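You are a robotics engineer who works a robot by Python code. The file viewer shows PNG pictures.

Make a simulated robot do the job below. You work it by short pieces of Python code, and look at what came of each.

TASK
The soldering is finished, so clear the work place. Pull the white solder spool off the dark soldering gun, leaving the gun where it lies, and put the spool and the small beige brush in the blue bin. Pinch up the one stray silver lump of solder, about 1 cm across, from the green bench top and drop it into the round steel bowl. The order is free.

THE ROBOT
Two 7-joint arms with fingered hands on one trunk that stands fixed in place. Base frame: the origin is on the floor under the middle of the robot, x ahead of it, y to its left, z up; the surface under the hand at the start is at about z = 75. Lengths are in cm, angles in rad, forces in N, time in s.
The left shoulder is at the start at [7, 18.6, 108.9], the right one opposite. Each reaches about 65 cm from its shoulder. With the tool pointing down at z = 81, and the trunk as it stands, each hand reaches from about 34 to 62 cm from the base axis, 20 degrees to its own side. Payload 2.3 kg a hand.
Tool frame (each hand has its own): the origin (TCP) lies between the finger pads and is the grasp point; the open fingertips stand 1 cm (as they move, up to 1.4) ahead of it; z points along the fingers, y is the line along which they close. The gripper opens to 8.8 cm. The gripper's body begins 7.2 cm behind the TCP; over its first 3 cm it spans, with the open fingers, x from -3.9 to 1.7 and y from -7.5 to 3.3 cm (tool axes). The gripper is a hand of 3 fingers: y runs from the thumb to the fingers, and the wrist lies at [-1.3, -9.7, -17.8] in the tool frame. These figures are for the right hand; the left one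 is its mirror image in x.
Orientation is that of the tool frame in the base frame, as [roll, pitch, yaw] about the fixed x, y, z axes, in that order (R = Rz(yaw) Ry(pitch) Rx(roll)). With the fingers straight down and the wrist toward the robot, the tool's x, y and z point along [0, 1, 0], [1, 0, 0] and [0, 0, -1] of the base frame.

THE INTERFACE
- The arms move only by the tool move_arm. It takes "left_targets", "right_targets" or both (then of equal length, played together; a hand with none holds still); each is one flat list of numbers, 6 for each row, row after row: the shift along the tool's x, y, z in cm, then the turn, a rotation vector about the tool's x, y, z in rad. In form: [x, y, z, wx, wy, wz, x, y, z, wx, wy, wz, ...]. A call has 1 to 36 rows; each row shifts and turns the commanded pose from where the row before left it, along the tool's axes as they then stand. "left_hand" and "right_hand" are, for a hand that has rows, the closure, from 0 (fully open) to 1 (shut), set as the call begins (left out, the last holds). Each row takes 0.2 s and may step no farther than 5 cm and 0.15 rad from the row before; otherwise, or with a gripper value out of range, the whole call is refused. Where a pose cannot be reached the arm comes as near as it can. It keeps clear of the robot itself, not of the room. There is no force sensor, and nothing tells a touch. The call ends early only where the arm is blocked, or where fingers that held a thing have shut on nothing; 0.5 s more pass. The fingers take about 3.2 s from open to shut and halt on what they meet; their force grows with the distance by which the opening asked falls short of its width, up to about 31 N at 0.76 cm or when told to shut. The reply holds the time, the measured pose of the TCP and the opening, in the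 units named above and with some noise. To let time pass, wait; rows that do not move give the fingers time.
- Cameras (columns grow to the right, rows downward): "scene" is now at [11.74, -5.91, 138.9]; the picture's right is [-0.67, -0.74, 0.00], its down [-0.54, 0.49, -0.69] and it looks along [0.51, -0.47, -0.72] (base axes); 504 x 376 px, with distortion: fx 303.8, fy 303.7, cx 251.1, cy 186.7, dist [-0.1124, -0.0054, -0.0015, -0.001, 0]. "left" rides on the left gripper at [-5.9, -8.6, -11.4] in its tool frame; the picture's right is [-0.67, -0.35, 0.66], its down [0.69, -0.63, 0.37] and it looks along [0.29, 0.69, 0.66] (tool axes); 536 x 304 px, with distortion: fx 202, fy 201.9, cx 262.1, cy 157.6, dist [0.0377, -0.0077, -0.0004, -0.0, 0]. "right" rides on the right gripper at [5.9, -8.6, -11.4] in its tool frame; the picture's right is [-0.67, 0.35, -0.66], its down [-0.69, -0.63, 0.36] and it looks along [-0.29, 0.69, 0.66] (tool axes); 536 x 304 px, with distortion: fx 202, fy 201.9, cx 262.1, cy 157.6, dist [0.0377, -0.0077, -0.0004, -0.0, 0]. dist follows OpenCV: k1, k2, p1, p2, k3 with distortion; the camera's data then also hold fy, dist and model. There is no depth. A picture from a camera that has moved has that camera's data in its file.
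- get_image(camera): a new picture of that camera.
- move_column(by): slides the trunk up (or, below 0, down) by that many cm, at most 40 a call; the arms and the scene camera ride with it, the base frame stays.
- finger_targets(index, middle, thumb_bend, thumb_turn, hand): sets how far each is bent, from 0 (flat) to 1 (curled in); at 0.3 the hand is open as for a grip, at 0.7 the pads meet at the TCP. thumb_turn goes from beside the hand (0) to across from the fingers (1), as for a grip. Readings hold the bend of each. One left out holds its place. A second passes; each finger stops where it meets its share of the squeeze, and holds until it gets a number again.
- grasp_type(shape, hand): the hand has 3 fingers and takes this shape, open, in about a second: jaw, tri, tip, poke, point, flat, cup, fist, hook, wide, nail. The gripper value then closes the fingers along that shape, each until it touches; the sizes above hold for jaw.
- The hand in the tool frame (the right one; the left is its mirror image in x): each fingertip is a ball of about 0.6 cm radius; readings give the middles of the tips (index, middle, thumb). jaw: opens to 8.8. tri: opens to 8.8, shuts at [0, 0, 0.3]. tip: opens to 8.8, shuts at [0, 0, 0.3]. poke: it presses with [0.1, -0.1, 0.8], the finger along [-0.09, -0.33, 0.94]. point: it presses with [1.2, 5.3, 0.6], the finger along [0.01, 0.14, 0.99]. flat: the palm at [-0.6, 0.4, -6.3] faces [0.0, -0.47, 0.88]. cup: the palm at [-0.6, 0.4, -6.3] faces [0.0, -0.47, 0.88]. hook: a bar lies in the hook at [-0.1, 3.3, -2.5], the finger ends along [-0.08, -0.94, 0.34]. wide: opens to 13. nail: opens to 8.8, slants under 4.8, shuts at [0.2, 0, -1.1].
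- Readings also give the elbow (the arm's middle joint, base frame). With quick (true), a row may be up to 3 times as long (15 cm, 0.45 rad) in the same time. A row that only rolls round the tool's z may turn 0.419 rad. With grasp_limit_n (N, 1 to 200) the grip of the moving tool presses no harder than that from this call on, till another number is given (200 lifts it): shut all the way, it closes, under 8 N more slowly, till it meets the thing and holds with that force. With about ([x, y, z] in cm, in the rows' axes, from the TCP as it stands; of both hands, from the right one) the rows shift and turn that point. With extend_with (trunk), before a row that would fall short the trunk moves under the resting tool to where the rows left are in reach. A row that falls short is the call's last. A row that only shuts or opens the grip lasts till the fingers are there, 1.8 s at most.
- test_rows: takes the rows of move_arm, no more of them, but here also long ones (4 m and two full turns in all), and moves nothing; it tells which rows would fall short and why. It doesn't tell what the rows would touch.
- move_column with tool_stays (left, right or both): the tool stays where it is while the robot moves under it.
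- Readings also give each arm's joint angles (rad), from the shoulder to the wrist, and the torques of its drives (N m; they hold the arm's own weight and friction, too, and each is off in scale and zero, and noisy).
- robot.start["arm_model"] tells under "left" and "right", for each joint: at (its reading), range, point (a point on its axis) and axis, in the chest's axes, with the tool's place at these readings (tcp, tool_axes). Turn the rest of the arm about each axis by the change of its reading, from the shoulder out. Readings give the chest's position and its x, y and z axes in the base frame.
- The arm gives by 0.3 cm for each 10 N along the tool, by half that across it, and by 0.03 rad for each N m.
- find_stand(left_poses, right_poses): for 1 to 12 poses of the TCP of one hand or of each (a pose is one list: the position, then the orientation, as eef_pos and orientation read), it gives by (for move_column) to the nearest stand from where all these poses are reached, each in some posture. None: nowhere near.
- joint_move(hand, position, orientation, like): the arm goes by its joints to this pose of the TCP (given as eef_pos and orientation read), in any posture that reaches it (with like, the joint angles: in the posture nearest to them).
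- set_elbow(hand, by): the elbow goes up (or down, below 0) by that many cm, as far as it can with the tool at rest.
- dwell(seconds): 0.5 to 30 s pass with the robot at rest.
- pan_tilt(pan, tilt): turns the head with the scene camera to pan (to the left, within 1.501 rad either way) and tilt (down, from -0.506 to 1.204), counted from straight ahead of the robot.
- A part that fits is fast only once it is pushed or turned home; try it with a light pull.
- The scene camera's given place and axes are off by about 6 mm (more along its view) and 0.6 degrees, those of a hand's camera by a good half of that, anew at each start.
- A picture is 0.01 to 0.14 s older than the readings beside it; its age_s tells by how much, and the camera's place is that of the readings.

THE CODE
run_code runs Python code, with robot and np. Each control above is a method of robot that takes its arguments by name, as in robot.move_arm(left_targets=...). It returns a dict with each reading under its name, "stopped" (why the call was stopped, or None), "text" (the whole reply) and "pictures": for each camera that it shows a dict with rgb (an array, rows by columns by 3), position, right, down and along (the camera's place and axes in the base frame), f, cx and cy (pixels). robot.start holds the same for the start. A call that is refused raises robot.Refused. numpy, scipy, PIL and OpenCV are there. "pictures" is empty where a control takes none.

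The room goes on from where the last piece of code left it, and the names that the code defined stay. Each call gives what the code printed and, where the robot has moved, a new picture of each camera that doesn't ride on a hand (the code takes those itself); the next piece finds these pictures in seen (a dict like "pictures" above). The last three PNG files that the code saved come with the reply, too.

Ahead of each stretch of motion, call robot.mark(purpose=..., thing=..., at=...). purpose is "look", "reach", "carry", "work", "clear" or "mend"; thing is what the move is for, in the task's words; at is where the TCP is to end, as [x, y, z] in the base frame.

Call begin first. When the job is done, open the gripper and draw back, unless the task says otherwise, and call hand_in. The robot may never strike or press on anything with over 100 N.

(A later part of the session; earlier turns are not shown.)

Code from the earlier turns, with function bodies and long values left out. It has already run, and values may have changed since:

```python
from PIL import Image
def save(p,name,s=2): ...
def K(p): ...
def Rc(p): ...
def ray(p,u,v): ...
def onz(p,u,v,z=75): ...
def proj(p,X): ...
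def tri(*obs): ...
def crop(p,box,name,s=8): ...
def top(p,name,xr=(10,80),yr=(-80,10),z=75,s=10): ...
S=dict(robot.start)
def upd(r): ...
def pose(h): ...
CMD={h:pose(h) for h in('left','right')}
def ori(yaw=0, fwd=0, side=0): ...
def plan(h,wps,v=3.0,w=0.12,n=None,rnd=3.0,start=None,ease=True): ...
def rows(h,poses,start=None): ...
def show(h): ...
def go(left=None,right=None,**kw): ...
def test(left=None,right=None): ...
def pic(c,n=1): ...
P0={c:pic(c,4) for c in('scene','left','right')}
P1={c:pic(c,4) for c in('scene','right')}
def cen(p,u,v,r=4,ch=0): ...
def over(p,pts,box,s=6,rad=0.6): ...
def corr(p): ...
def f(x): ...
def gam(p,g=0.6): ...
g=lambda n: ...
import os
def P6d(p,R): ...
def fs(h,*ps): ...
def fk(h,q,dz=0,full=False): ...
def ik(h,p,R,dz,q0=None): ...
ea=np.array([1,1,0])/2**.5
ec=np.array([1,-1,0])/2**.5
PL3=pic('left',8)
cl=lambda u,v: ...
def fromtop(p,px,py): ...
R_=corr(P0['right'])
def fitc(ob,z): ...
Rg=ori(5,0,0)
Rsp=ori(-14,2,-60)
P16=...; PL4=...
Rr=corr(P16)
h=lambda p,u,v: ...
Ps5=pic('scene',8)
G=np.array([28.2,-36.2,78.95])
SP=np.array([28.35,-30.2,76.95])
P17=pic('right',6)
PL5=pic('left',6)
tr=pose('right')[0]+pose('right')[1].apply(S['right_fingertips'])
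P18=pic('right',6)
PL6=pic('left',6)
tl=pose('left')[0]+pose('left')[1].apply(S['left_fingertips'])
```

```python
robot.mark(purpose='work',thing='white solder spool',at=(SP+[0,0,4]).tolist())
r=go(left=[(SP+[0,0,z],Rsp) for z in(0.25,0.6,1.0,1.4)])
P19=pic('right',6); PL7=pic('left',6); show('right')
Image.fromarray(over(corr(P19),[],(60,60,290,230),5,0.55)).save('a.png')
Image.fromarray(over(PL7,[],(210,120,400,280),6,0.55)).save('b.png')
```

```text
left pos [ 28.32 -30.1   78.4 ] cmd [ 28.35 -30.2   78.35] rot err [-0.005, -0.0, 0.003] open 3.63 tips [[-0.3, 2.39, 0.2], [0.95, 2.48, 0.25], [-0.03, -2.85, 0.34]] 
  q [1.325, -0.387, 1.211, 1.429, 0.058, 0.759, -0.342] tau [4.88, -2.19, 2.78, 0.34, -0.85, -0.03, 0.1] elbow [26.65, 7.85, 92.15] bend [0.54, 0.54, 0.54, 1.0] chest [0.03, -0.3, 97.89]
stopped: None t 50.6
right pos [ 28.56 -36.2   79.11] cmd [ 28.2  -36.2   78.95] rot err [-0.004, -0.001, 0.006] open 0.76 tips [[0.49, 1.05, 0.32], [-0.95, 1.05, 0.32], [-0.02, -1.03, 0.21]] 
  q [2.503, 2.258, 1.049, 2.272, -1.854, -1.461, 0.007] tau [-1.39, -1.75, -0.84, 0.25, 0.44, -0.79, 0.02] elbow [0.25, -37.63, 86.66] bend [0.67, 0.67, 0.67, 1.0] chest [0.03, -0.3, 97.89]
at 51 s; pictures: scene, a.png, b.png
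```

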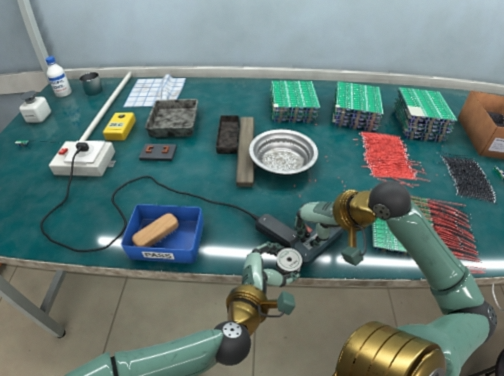

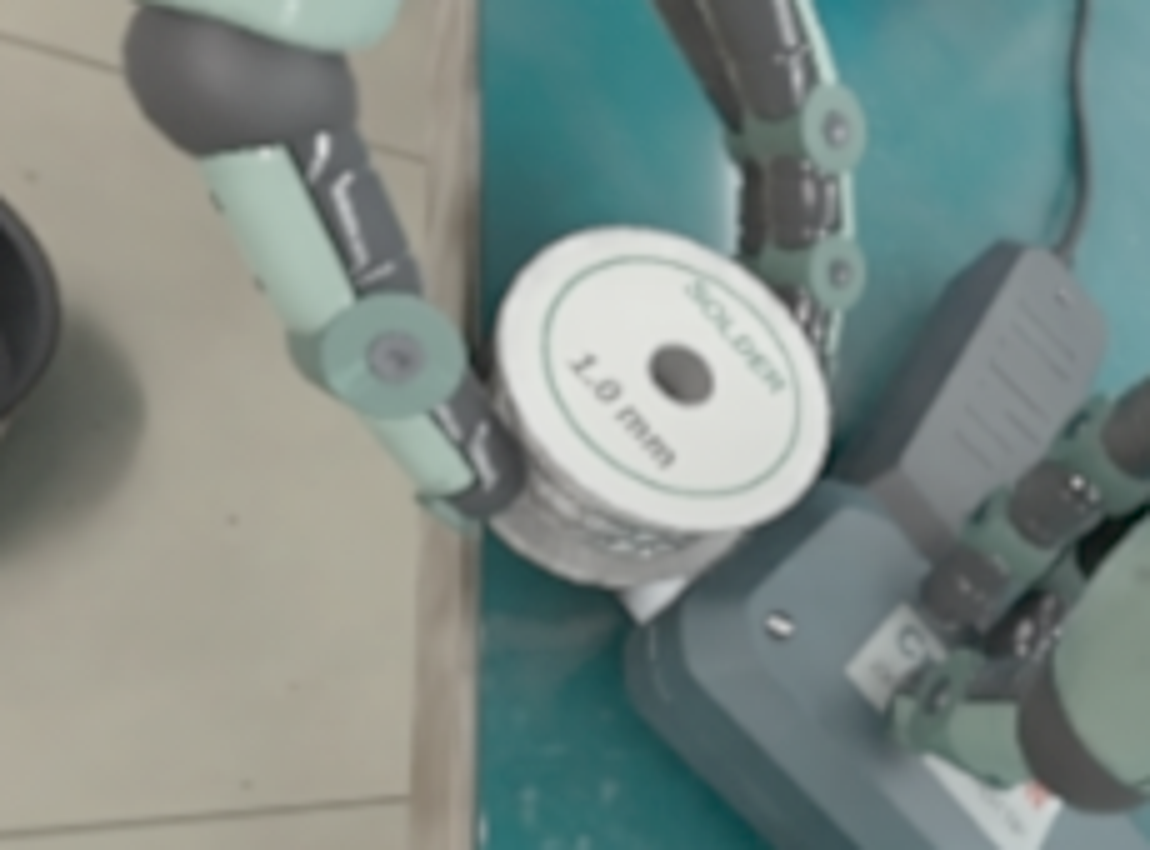

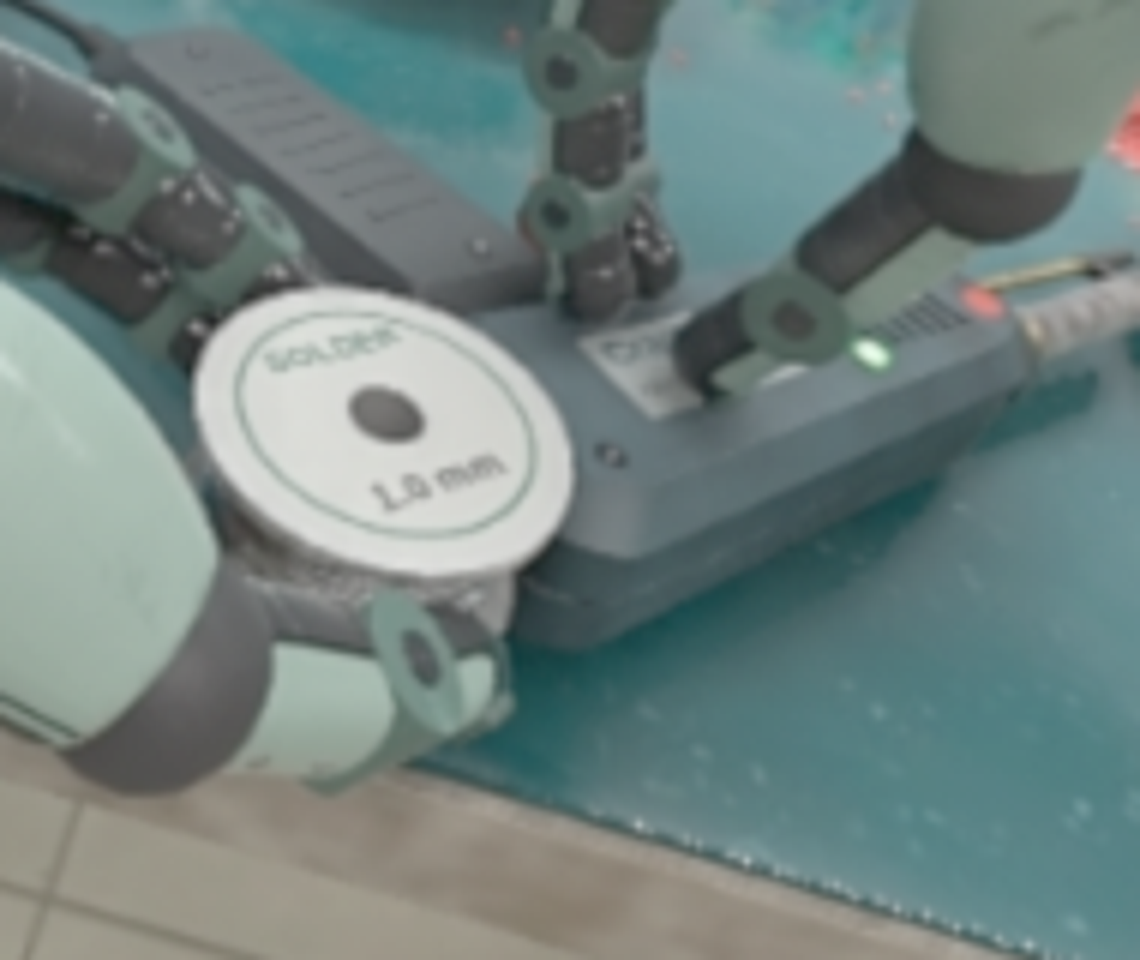

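```python
pl_,Rl_=pose('left'); Rr=corr(P19)
def intool(u,v,x):
    o=Rl_.inv().apply(Rr['position']-pl_); d=Rl_.inv().apply(ray(Rr,60+u/5-.5,60+v/5-.5)); return o+d*(x-o[0])/d[0]
for nm,a in[('ttip',(480,470,0)),('tIP',(395,355,-0.6)),('tMCP',(240,80,0.3)),('iDIP',(840,272,-1)),('iPIP',(835,132,-1.1))]: print(nm,intool(*a))
sc=Rl_.inv().apply(np.array([28.2,-30.4,78.1])-pl_); sax=Rl_.inv().apply([0,0,1]); print('spool in tool',sc,sax)
# bin rim from left camera
for nm,a,b in[('right',(PL4,352,157),(P0['left'],1000,213)),('apex',(PL4,222,207),(P0['left'],1014,366)),('far',(PL4,132,90),(P0['left'],747,247))]:
    print(nm,tri(h(*a),h(*b)))
print(tri(h(PL4,352,157),h(PL3,468,240)))
```

```text
ttip [ 0.   -2.57  0.51]
tIP [-0.6  -3.23 -1.19]
tMCP [ 0.3  -3.26 -4.05]
iDIP [-1.    3.13 -0.61]
iPIP [-1.1   3.52 -2.61]
spool in tool [ 0.1  -0.06  0.43] [-0.87  0.04 -0.5 ]
right (array([ 47.95, -24.88,  80.3 ]), [0.16, 0.16])
apex (array([ 41.18, -17.97,  80.21]), [0.13, 0.13])
far (array([ 58.11, -15.48,  79.95]), [0.04, 0.04])
(array([ 47.8 , -24.67,  80.28]), [0.03, 0.03])
at 51 s; pictures: none, as the robot has not moved
```

```python
def chain(*a):
    o=[]
    for p,q in zip(a[:-1],a[1:]): o+=list(np.linspace(p,q,5))
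    return o
HM=np.array(chain((0,-3.45,.35,.6),(0,-4.1,-1.3,.8),(.3,-3.9,-4.2,1.15),(.5,-2.8,-8,1.7),(1.1,-5.5,-11,2.9))+chain((-.45,3.25,.3,.6),(-.5,3.8,-.8,.6),(-.7,4.1,-2.8,.7),(-1,2,-7,1))+chain((.9,3.25,.3,.6),(1,3.8,-.8,.6),(1.1,4.1,-2.8,.7),(1.4,2,-7,1)))
sc=np.array([0.2,-0.15,0.4]); u=np.cross(sax,[0,1,0]); u/=np.linalg.norm(u); v_=np.cross(sax,u)
SM=np.array([np.r_[sc+s*1.2*sax+2.45*(np.cos(a)*u+np.sin(a)*v_),0] for s in(-1,1) for a in np.linspace(0,6.28,24,endpoint=False)])
M=np.vstack([HM,SM]); BC=np.array([49.45,-16.85,0])
def sdbox(p,c,hf):
    d=np.abs(p-c)-hf; return np.linalg.norm(np.clip(d,0,None),axis=1)+np.minimum(d.max(1),0)
def clear(p,R):
    X=p+R.apply(M[:,:3]); L=np.c_[(X-BC)@ea,(X-BC)@ec,X[:,2]]
    d=[sdbox(L,[s*6.65,0,77.6],[.15,5.2,2.6]) for s in(-1,1)]+[sdbox(L,[0,s*5.05,77.6],[6.8,.15,2.6]) for s in(-1,1)]+[sdbox(X,[50.75,-15.75,77],[1.15,4.0,1.5])-0.5]
    return (np.min(d,0)-M[:,3]).min(),(X[:,2]-M[:,3]).min()-75.3
from scipy.optimize import differential_evolution
SH=np.array([7,18.6,97.9])
for mc,mt in((0.3,25),(0.3,35),(0.3,42),(0.45,35)):
    def cost(x):
        R=ori(*x[3:]); c,hz=clear(x[:3],R); w=x[:3]+R.apply([1.3,-9.7,-17.8]); tilt=np.degrees(np.arccos(R.apply(sax)[2]))
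        return x[2]+30*max(0,mc-c)+30*max(0,0.05-hz)+5*max(0,np.linalg.norm(w-SH)-42.5)+5*max(0,-10.5-w[1])+max(0,tilt-mt)
    s=differential_evolution(cost,[(44,49),(-22,-15),(77,81),(-60,25),(-30,30),(-65,-15)],seed=1,maxiter=120,popsize=18,tol=1e-5,polish=False)
    R=ori(*s.x[3:]); print(mc,mt,s.x,np.round(clear(s.x[:3],R),2),np.degrees(np.arccos(R.apply(sax)[2])).round(),ik('left',s.x[:3],R,-11))
```

```text
0.3 25 [ 48.37 -20.39  79.91  -3.09  20.84 -42.9 ] [0.3  2.04] 25.0 (array([ 1.26, -0.14,  1.54,  1.15,  0.12,  0.67, -1.09]), np.float64(0.0013533490254766212))
0.3 35 [ 48.61 -20.52  79.58  -2.9   27.53 -34.94] [0.3  1.44] 35.0 (array([ 1.22, -0.21,  1.55,  1.12, -0.01,  0.81, -1.17]), np.float64(0.0025888765238724553))
0.3 42 [ 47.45 -19.91  79.56 -37.31  14.99 -19.59] [0.3  1.27] 42.0 (array([ 1.58, -0.25,  1.24,  0.83, -1.48, -0.38,  0.58]), np.float64(0.009368377829020128))
0.45 35 [ 48.74 -20.29  79.85  -2.73  27.06 -34.25] [0.45 1.71] 35.0 (array([ 1.23, -0.21,  1.55,  1.13,  0.03,  0.83, -1.19]), np.float64(0.0025514290578347244))
at 51 s; pictures: none, as the robot has not moved
```

```python
def free(p,R):
    c=p+R.apply(sc); a=(c-BC)@ea; b=(c-BC)@ec
    return min(6.5-abs(a),4.9-abs(b),sdbox(c[None,:2],[50.75,-15.75],[1.15,4.0])[0]-0.5)-2.45
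for mc,mt,yr in((0.3,20,(-60,25)),(0.3,30,(-60,25)),(0.3,38,(-60,25)),(0.3,30,(-15,25)),(0.3,38,(-15,25))):
    def cost(x):
        R=ori(*x[3:]); c,hz=clear(x[:3],R); w=x[:3]+R.apply([1.3,-9.7,-17.8]); tilt=np.degrees(np.arccos(R.apply(sax)[2]))
        return x[2]+30*max(0,mc-c)+30*max(0,0.05-hz)+5*max(0,np.linalg.norm(w-SH)-42.5)+5*max(0,-10.5-w[1])+max(0,tilt-mt)+30*max(0,0.3-free(x[:3],R))
    s=differential_evolution(cost,[(44,48),(-20,-16),(77,82),yr,(-30,30),(-65,-15)],seed=1,maxiter=120,popsize=18,tol=1e-5,polish=False)
    R=ori(*s.x[3:]); print(mc,mt,s.x,np.round(clear(s.x[:3],R),2),round(free(s.x[:3],R),2),np.degrees(np.arccos(R.apply(sax)[2])).round(),ik('left',s.x[:3],R,-11))
```

```text
0.3 20 [ 46.43 -17.11  80.51  19.6    3.22 -40.56] [0.3  2.83] 0.3 19.0 (array([ 1.38, -0.18,  1.56,  1.32,  0.45,  1.22, -0.88]), np.float64(0.0021193802095000906))
0.3 30 [ 46.44 -17.29  80.44  14.84   3.07 -30.61] [0.3  2.44] 0.33 29.0 (array([ 1.45, -0.26,  1.57,  1.16,  0.65,  1.22, -1.12]), np.float64(0.003744432664357278))
0.3 38 [ 45.76 -17.91  80.49  24.53 -14.86 -37.32] [0.3  2.59] 0.42 28.0 (array([ 1.5 , -0.26,  1.57,  1.09,  0.92,  1.16, -0.94]), np.float64(0.003889831797888395))
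0.3 30 [ 45.76 -17.88  80.47  25.   -14.97 -39.18] [0.3  2.61] 0.43 27.0 (array([ 1.49, -0.24,  1.57,  1.13,  0.88,  1.15, -0.88]), np.float64(0.0033616929853829813))
0.3 38 [ 46.47 -18.18  80.39  -0.58   2.4  -22.39] [0.3  2.19] 0.31 38.0 (array([ 1.51, -0.3 ,  1.57,  0.99,  0.87,  1.06, -1.56]), np.float64(0.005090148973084717))
at 51 s; pictures: none, as the robot has not moved
```

```python
Rd=ori(3,5,-40); D=np.array([46.1,-17.7,80.55]); print(clear(D,Rd),free(D,Rd))
up=[(SP+[0,0,z],Rsp) for z in(1.9,2.6,3.4,4.3)]
pL=up+plan('left',[(SP+[1,1.5,6.3],Rsp),(D+[-1.5,-0.5,3.0],ori(2,5,-42)),(D+[0,0,1.8],Rd)],start=up[-1],v=2.4,rnd=2)
pr=[CMD['right']]*5+plan('right',[(G+[0,0,2.5],Rg),(G+[1,-2,9],Rg)],n=len(pL)-5)
print([round(clear(*p)[0],1) for p in pL])
t=robot.test_rows(right_targets=rows('right',pr+[pr[-1]]),left_targets=rows('left',pL+[(D,Rd)]))['text']; print(len(pL),t)
if t.startswith('every row'):
    robot.mark(purpose='carry',thing='white solder spool',at=D.tolist())
    r=go(left=pL,right=pr)
    P20=pic('right',6); PL8=pic('left',6); save(P20,'a.png'); save(PL8,'b.png'); Ps6=pic('scene',6); crop(Ps6,(90,170,350,320),'c.png',4)
```

```text
(np.float64(-0.16868382924206748), np.float64(2.8389240560311606)) 0.6559277490633888
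[np.float64(10.0), np.float64(10.1), np.float64(10.3), np.float64(10.5), np.float64(10.3), np.float64(9.6), np.float64(8.5), np.float64(6.9), np.float64(5.4), np.float64(4.1), np.float64(2.8), np.float64(1.9), np.float64(1.3), np.float64(0.8), np.float64(0.9), np.float64(1.1)]
16 every row is in reach
left fingertips at the last pose, as now bent (base frame): [[48.6, -17.9, 80.7], [48.6, -16.9, 79.8], [43.4, -17.8, 79.9]]
right fingertips at the last pose, as now bent (base frame): [[30.4, -37.6, 87.4], [30.5, -39.0, 87.4], [28.4, -38.3, 87.5]]
left pos [ 46.15 -17.53  82.34] cmd [ 46.1  -17.7   82.35] rot err [-0.006, 0.002, -0.004] open 3.63 tips [[-0.3, 2.39, 0.2], [0.95, 2.48, 0.25], [-0.03, -2.85, 0.34]] 
  q [1.794, -0.122, 1.14, 1.408, 0.756, 0.73, -0.73] tau [7.12, 0.36, 2.58, -1.29, -0.75, 0.08, 0.1] elbow [29.14, 13.69, 102.0] bend [0.54, 0.54, 0.54, 1.0] chest [0.33, -0.38, 97.89]
right pos [ 29.39 -38.35  87.73] cmd [ 29.2  -38.2   87.95] rot err [-0.004, 0.001, 0.004] open 0.94 tips [[0.49, 1.05, 0.32], [-0.95, 1.05, 0.32], [-0.04, -1.09, 0.13]] 
  q [2.548, 1.981, 1.297, 2.093, -1.62, -1.655, 0.061] tau [0.92, -2.98, 2.91, 0.63, -0.04, 0.37, 0.03] elbow [3.75, -39.98, 91.72] bend [0.67, 0.67, 0.65, 1.0] chest [0.33, -0.38, 97.89]
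stopped: None t 54.3
at 54 s; pictures: scene, a.png, b.png, c.png
```

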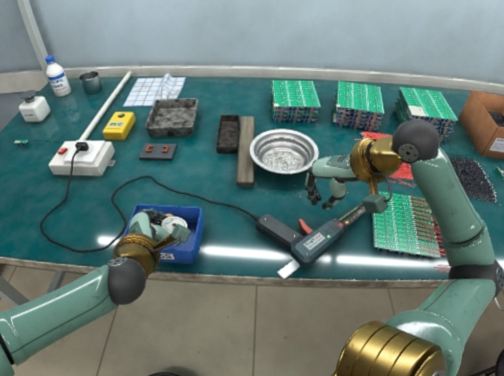

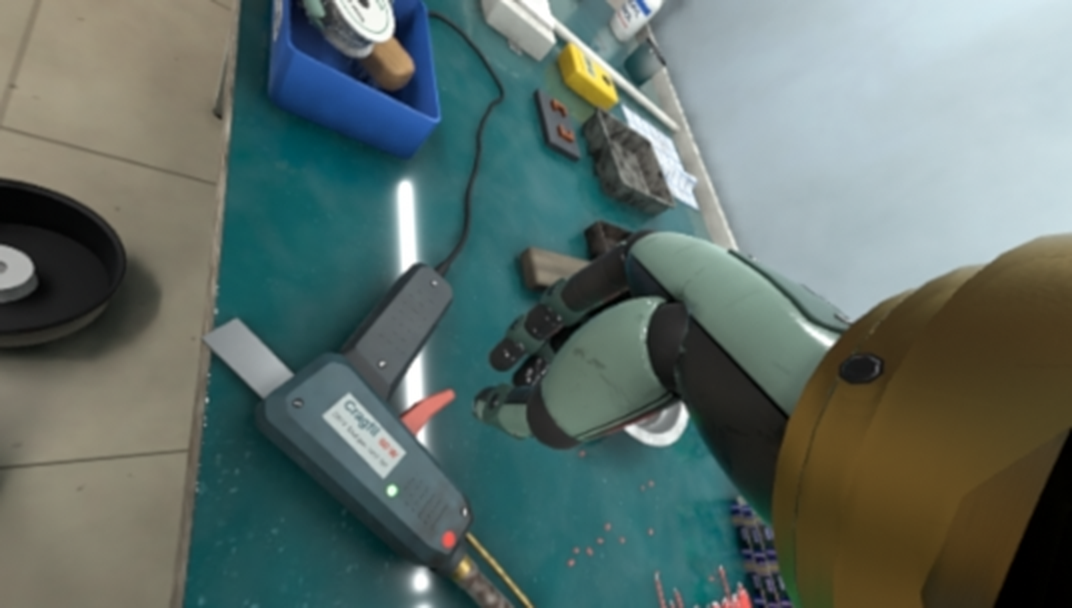

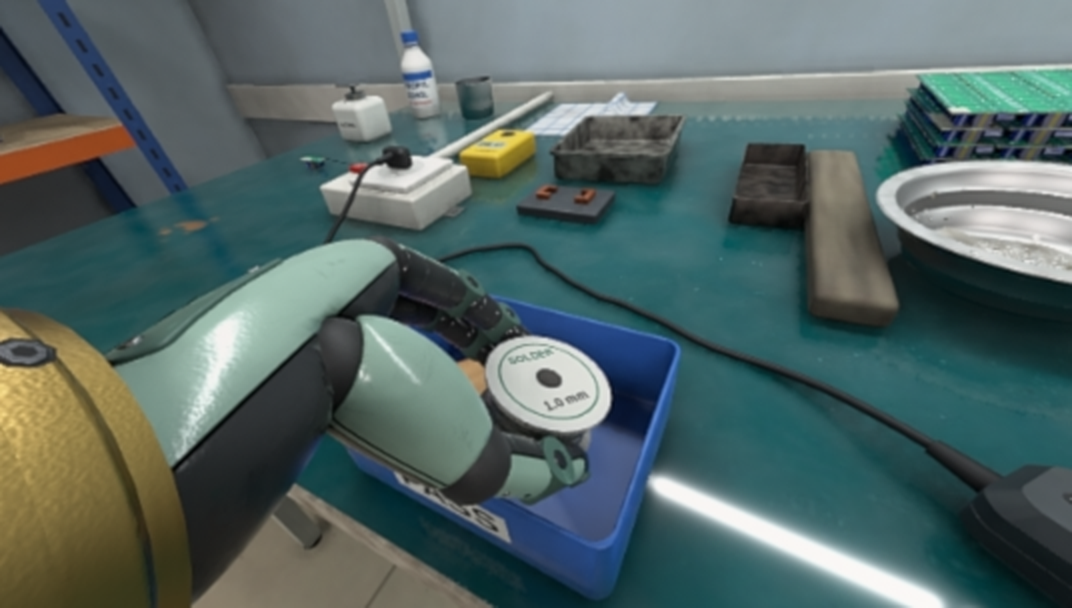

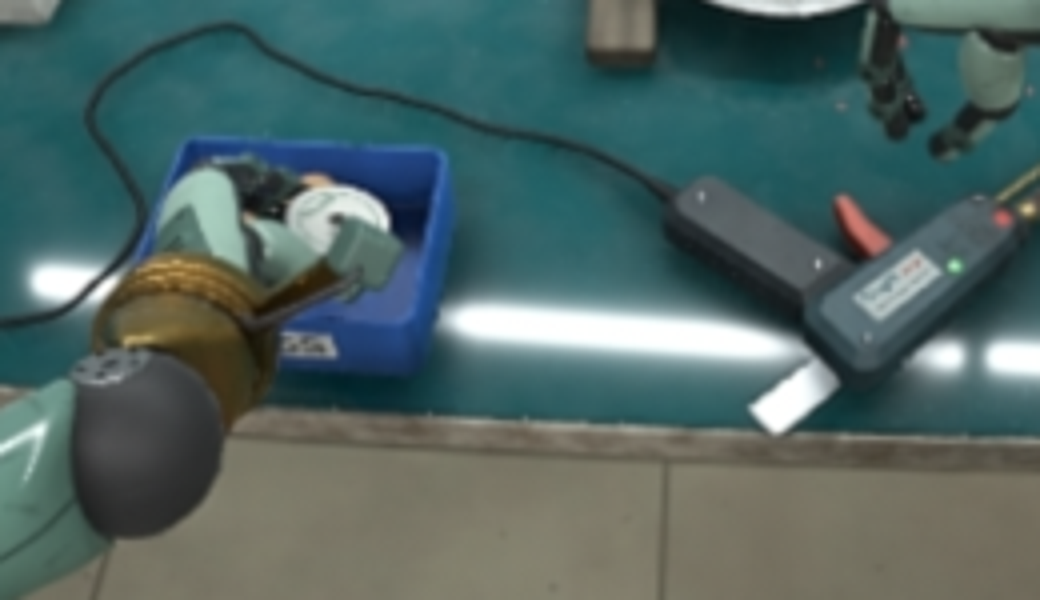

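```python
Rd=ori(7,2,-38); D=np.array([46.35,-18.0,80.6]); print(clear(D+[0.05,0.15,0],Rd),free(D+[0.05,0.15,0],Rd))
if clear(D+[0.05,0.15,0],Rd)[0]>0.15:
    robot.mark(purpose='carry',thing='white solder spool',at=D.tolist())
    r=go(left=plan('left',[(D,Rd)],n=4))
    robot.mark(purpose='clear',thing='white solder spool',at=(D+[-3,5,11]).tolist())
    r=go(left=[CMD['left']],left_hand=0.37)
    P21=pic('right',6); PL9=pic('left',6); save(P21,'a.png'); save(PL9,'b.png')
```

```text
(np.float64(0.19416769479039764), np.float64(2.8264280127802124)) 0.3728022949559828
left pos [ 46.45 -17.81  80.43] cmd [ 46.35 -18.    80.6 ] rot err [-0.003, 0.002, 0.003] open 3.63 tips [[-0.3, 2.39, 0.2], [0.95, 2.48, 0.25], [-0.03, -2.85, 0.34]] 
  q [1.766, -0.197, 1.121, 1.307, 0.859, 0.761, -0.761] tau [7.9, 0.59, 2.44, -1.33, -0.68, -0.07, 0.09] elbow [29.11, 12.16, 101.21] bend [0.54, 0.54, 0.54, 1.0] chest [0.32, -0.39, 97.89]
stopped: None t 55.6
left pos [ 46.45 -17.82  80.41] cmd [ 46.35 -18.    80.6 ] rot err [-0.003, 0.002, 0.003] open 5.74 tips [[-0.51, 3.39, 0.41], [0.98, 3.38, 0.4], [0.02, -3.53, 0.33]] 
  q [1.765, -0.197, 1.121, 1.306, 0.859, 0.761, -0.761] tau [7.19, 0.51, 2.16, -1.09, -0.53, 0.02, 0.06] elbow [29.11, 12.16, 101.21] bend [0.44, 0.45, 0.43, 0.99] chest [0.3, -0.38, 97.89]
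stopped: None t 56.9
at 57 s; pictures: scene, a.png, b.png
```

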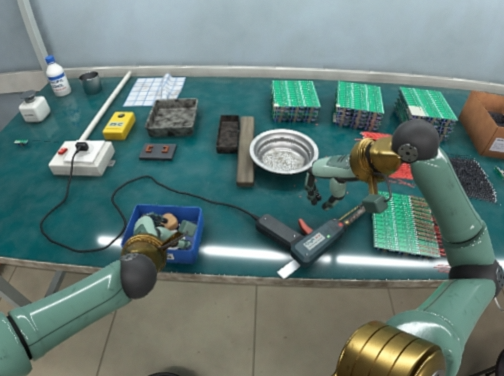

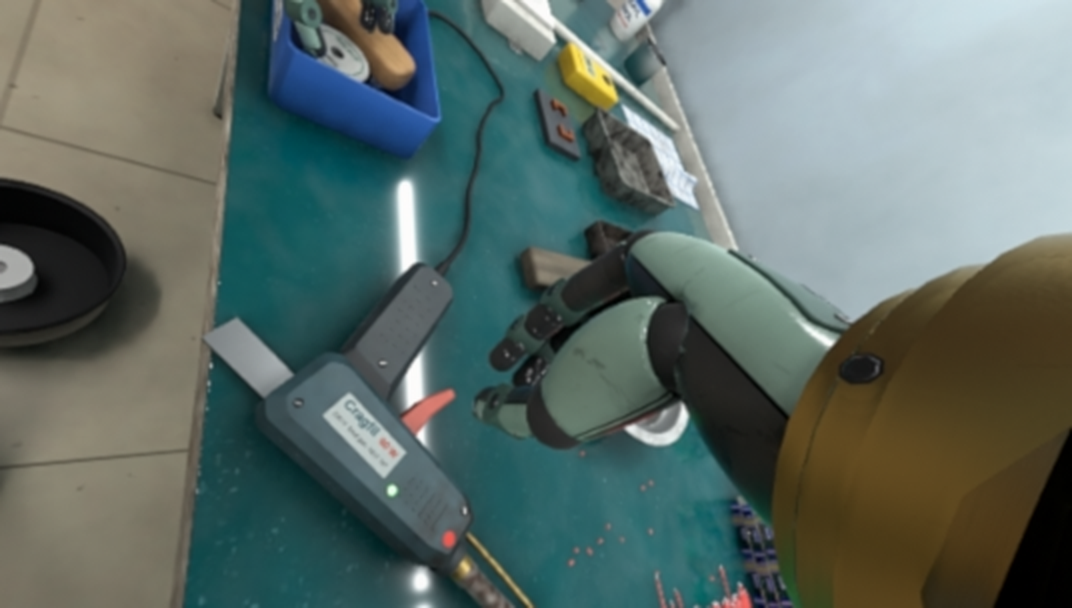

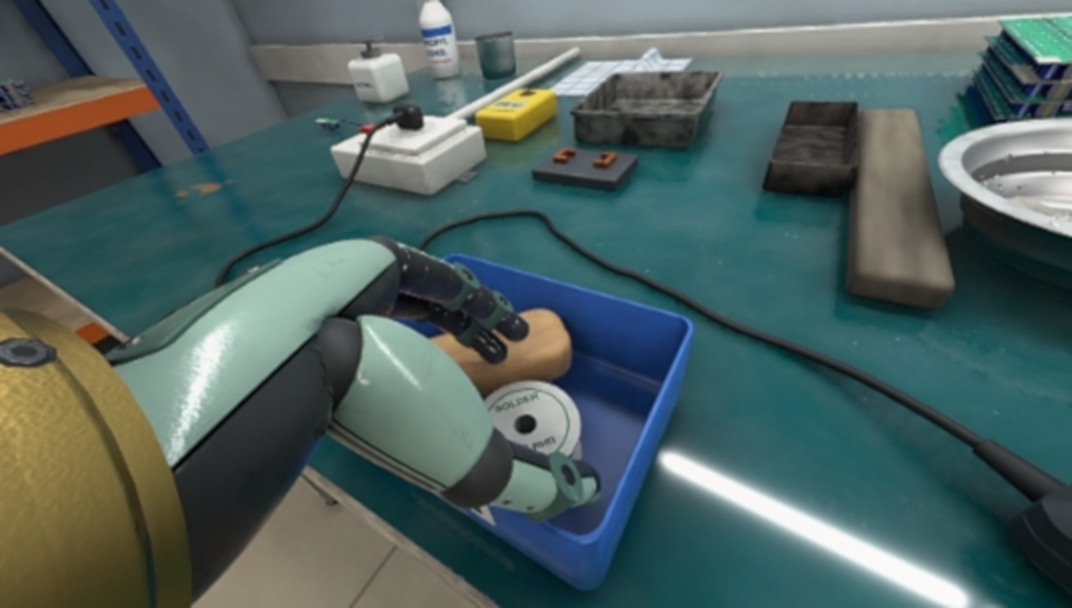

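```python
E=np.array([39,-9,92.]); robot.mark(purpose='clear',thing='blue bin',at=E.tolist())
pL=plan('left',[(D+[0,0,5],Rd),(E,ori(3,2,-30))],v=2.6,rnd=2)
k=3
pr=plan('right',[(CMD['right'][0]+[0,0,5],Rg)],n=len(pL)-k)
r=go(left=pL[:k])
r=go(left=pL[k:],right=pr,left_hand=0.0,right_hand=0.0)
Pe=pic('scene',8); save(Pe,'a.png'); PLe=pic('left',4); save(PLe,'b.png')
ims=[]
for p in(P1['scene'],Pe):
    top(p,'t.png',xr=(10,100),yr=(-80,5),z=76,s=8); ims.append(g('t.png'))
os.remove('t.png'); Image.fromarray(np.hstack(ims)).save('m.png')
print('gun screw now',onz(*h(corr(P21),298,403),77.89),'before [27.28 -34.23]')
```

```text
left pos [ 46.31 -17.38  84.67] cmd [ 46.15 -17.75  84.98] rot err [-0.005, -0.002, -0.0] open 5.7 tips [[-0.51, 3.39, 0.41], [0.98, 3.38, 0.4], [0.02, -3.53, 0.33]] 
  q [1.89, -0.157, 1.176, 1.36, 1.005, 0.785, -0.846] tau [7.53, 0.58, 2.3, -1.77, -0.39, -0.09, 0.03] elbow [28.51, 12.83, 104.05] bend [0.44, 0.45, 0.43, 0.99] chest [0.3, -0.36, 97.89]
stopped: None t 58.1
left pos [38.91 -8.7  91.9 ] cmd [39. -9. 92.] rot err [-0.004, -0.002, -0.003] open 8.24 tips [[-0.48, 4.61, 0.25], [0.94, 4.97, 0.42], [-0.01, -4.95, 0.19]] 
  q [2.222, 0.225, 1.309, 1.948, 1.265, 0.983, -0.965] tau [6.41, 1.76, 2.36, -2.1, -0.44, -0.03, 0.04] elbow [25.5, 21.55, 110.99] bend [0.33, 0.3, 0.34, 0.97] chest [0.35, -0.26, 97.9]
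right pos [ 29.4  -38.32  92.78] cmd [ 29.2  -38.2   92.95] rot err [0.001, 0.003, 0.004] open 8.3 tips [[0.5, 4.88, 0.22], [-0.91, 5.0, 0.4], [0.0, -5.02, 0.11]] 
  q [2.594, 1.822, 1.393, 1.984, -1.531, -1.77, 0.113] tau [1.13, -3.15, 2.85, 0.4, -0.09, 0.38, 0.07] elbow [5.55, -41.33, 94.72] bend [0.3, 0.3, 0.34, 0.97] chest [0.35, -0.26, 97.9]
stopped: None t 60.0
gun screw now [ 27.2  -34.21  77.89] before [27.28 -34.23]
at 60 s; pictures: scene, a.png, b.png, m.png
```

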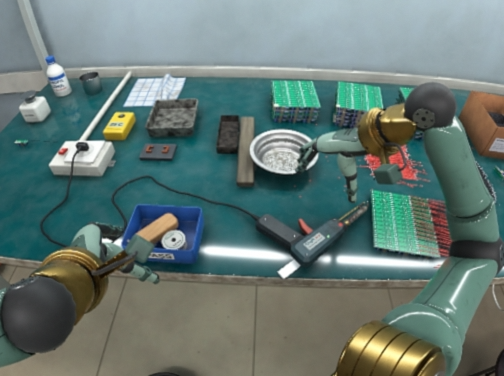

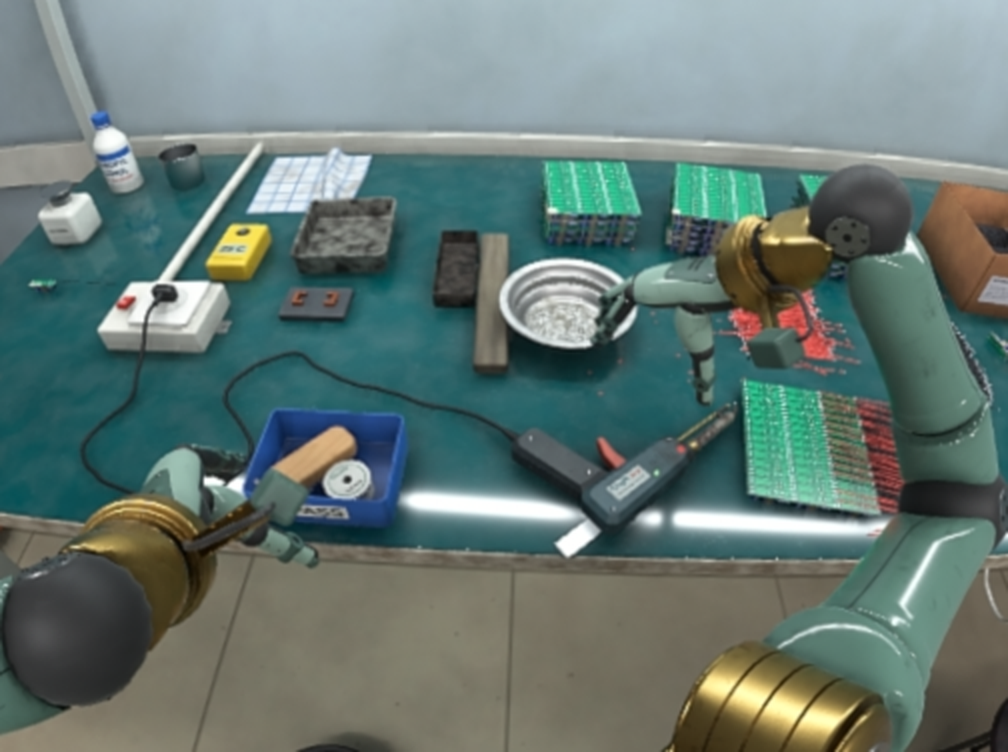

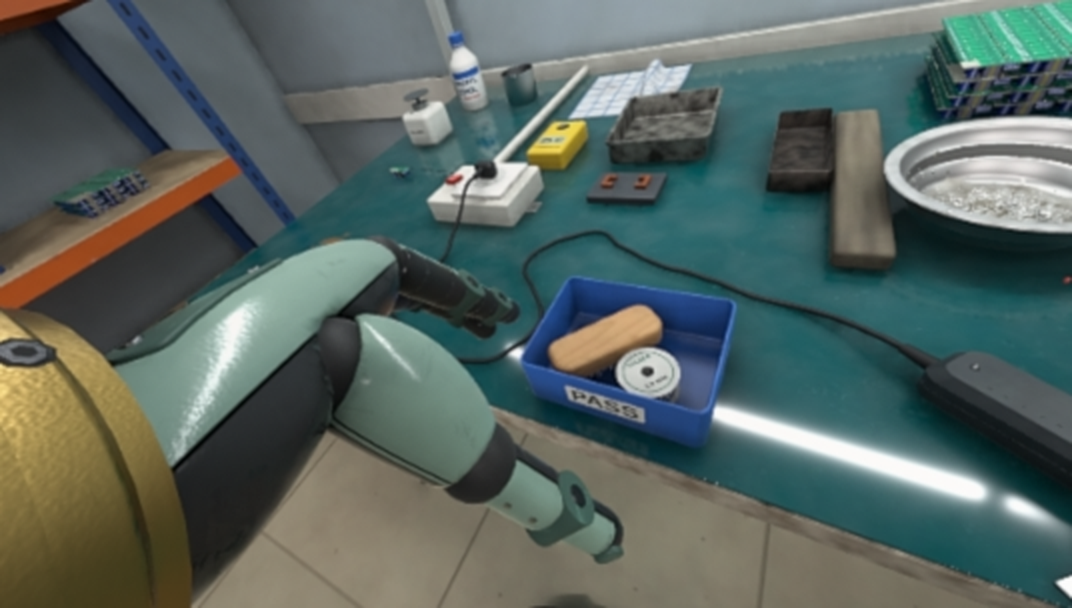

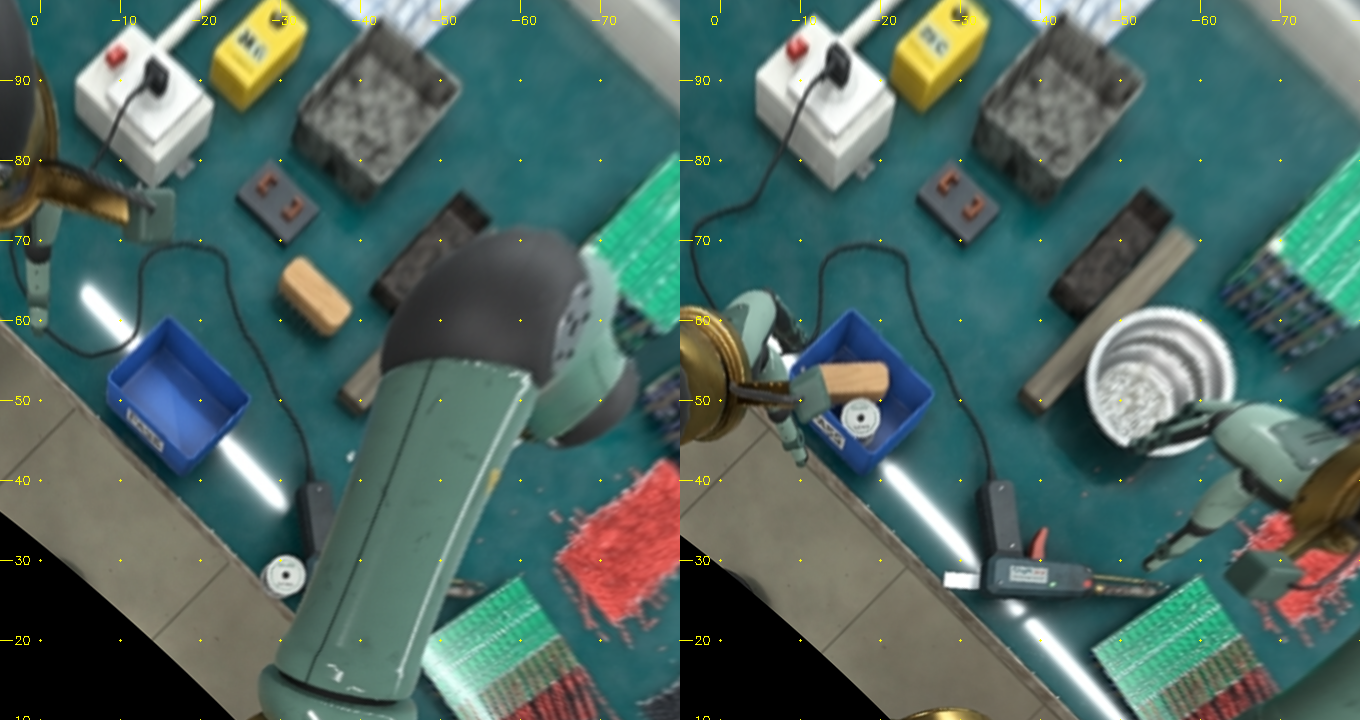

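Request:
hand_in()

```text
Handed in.
```

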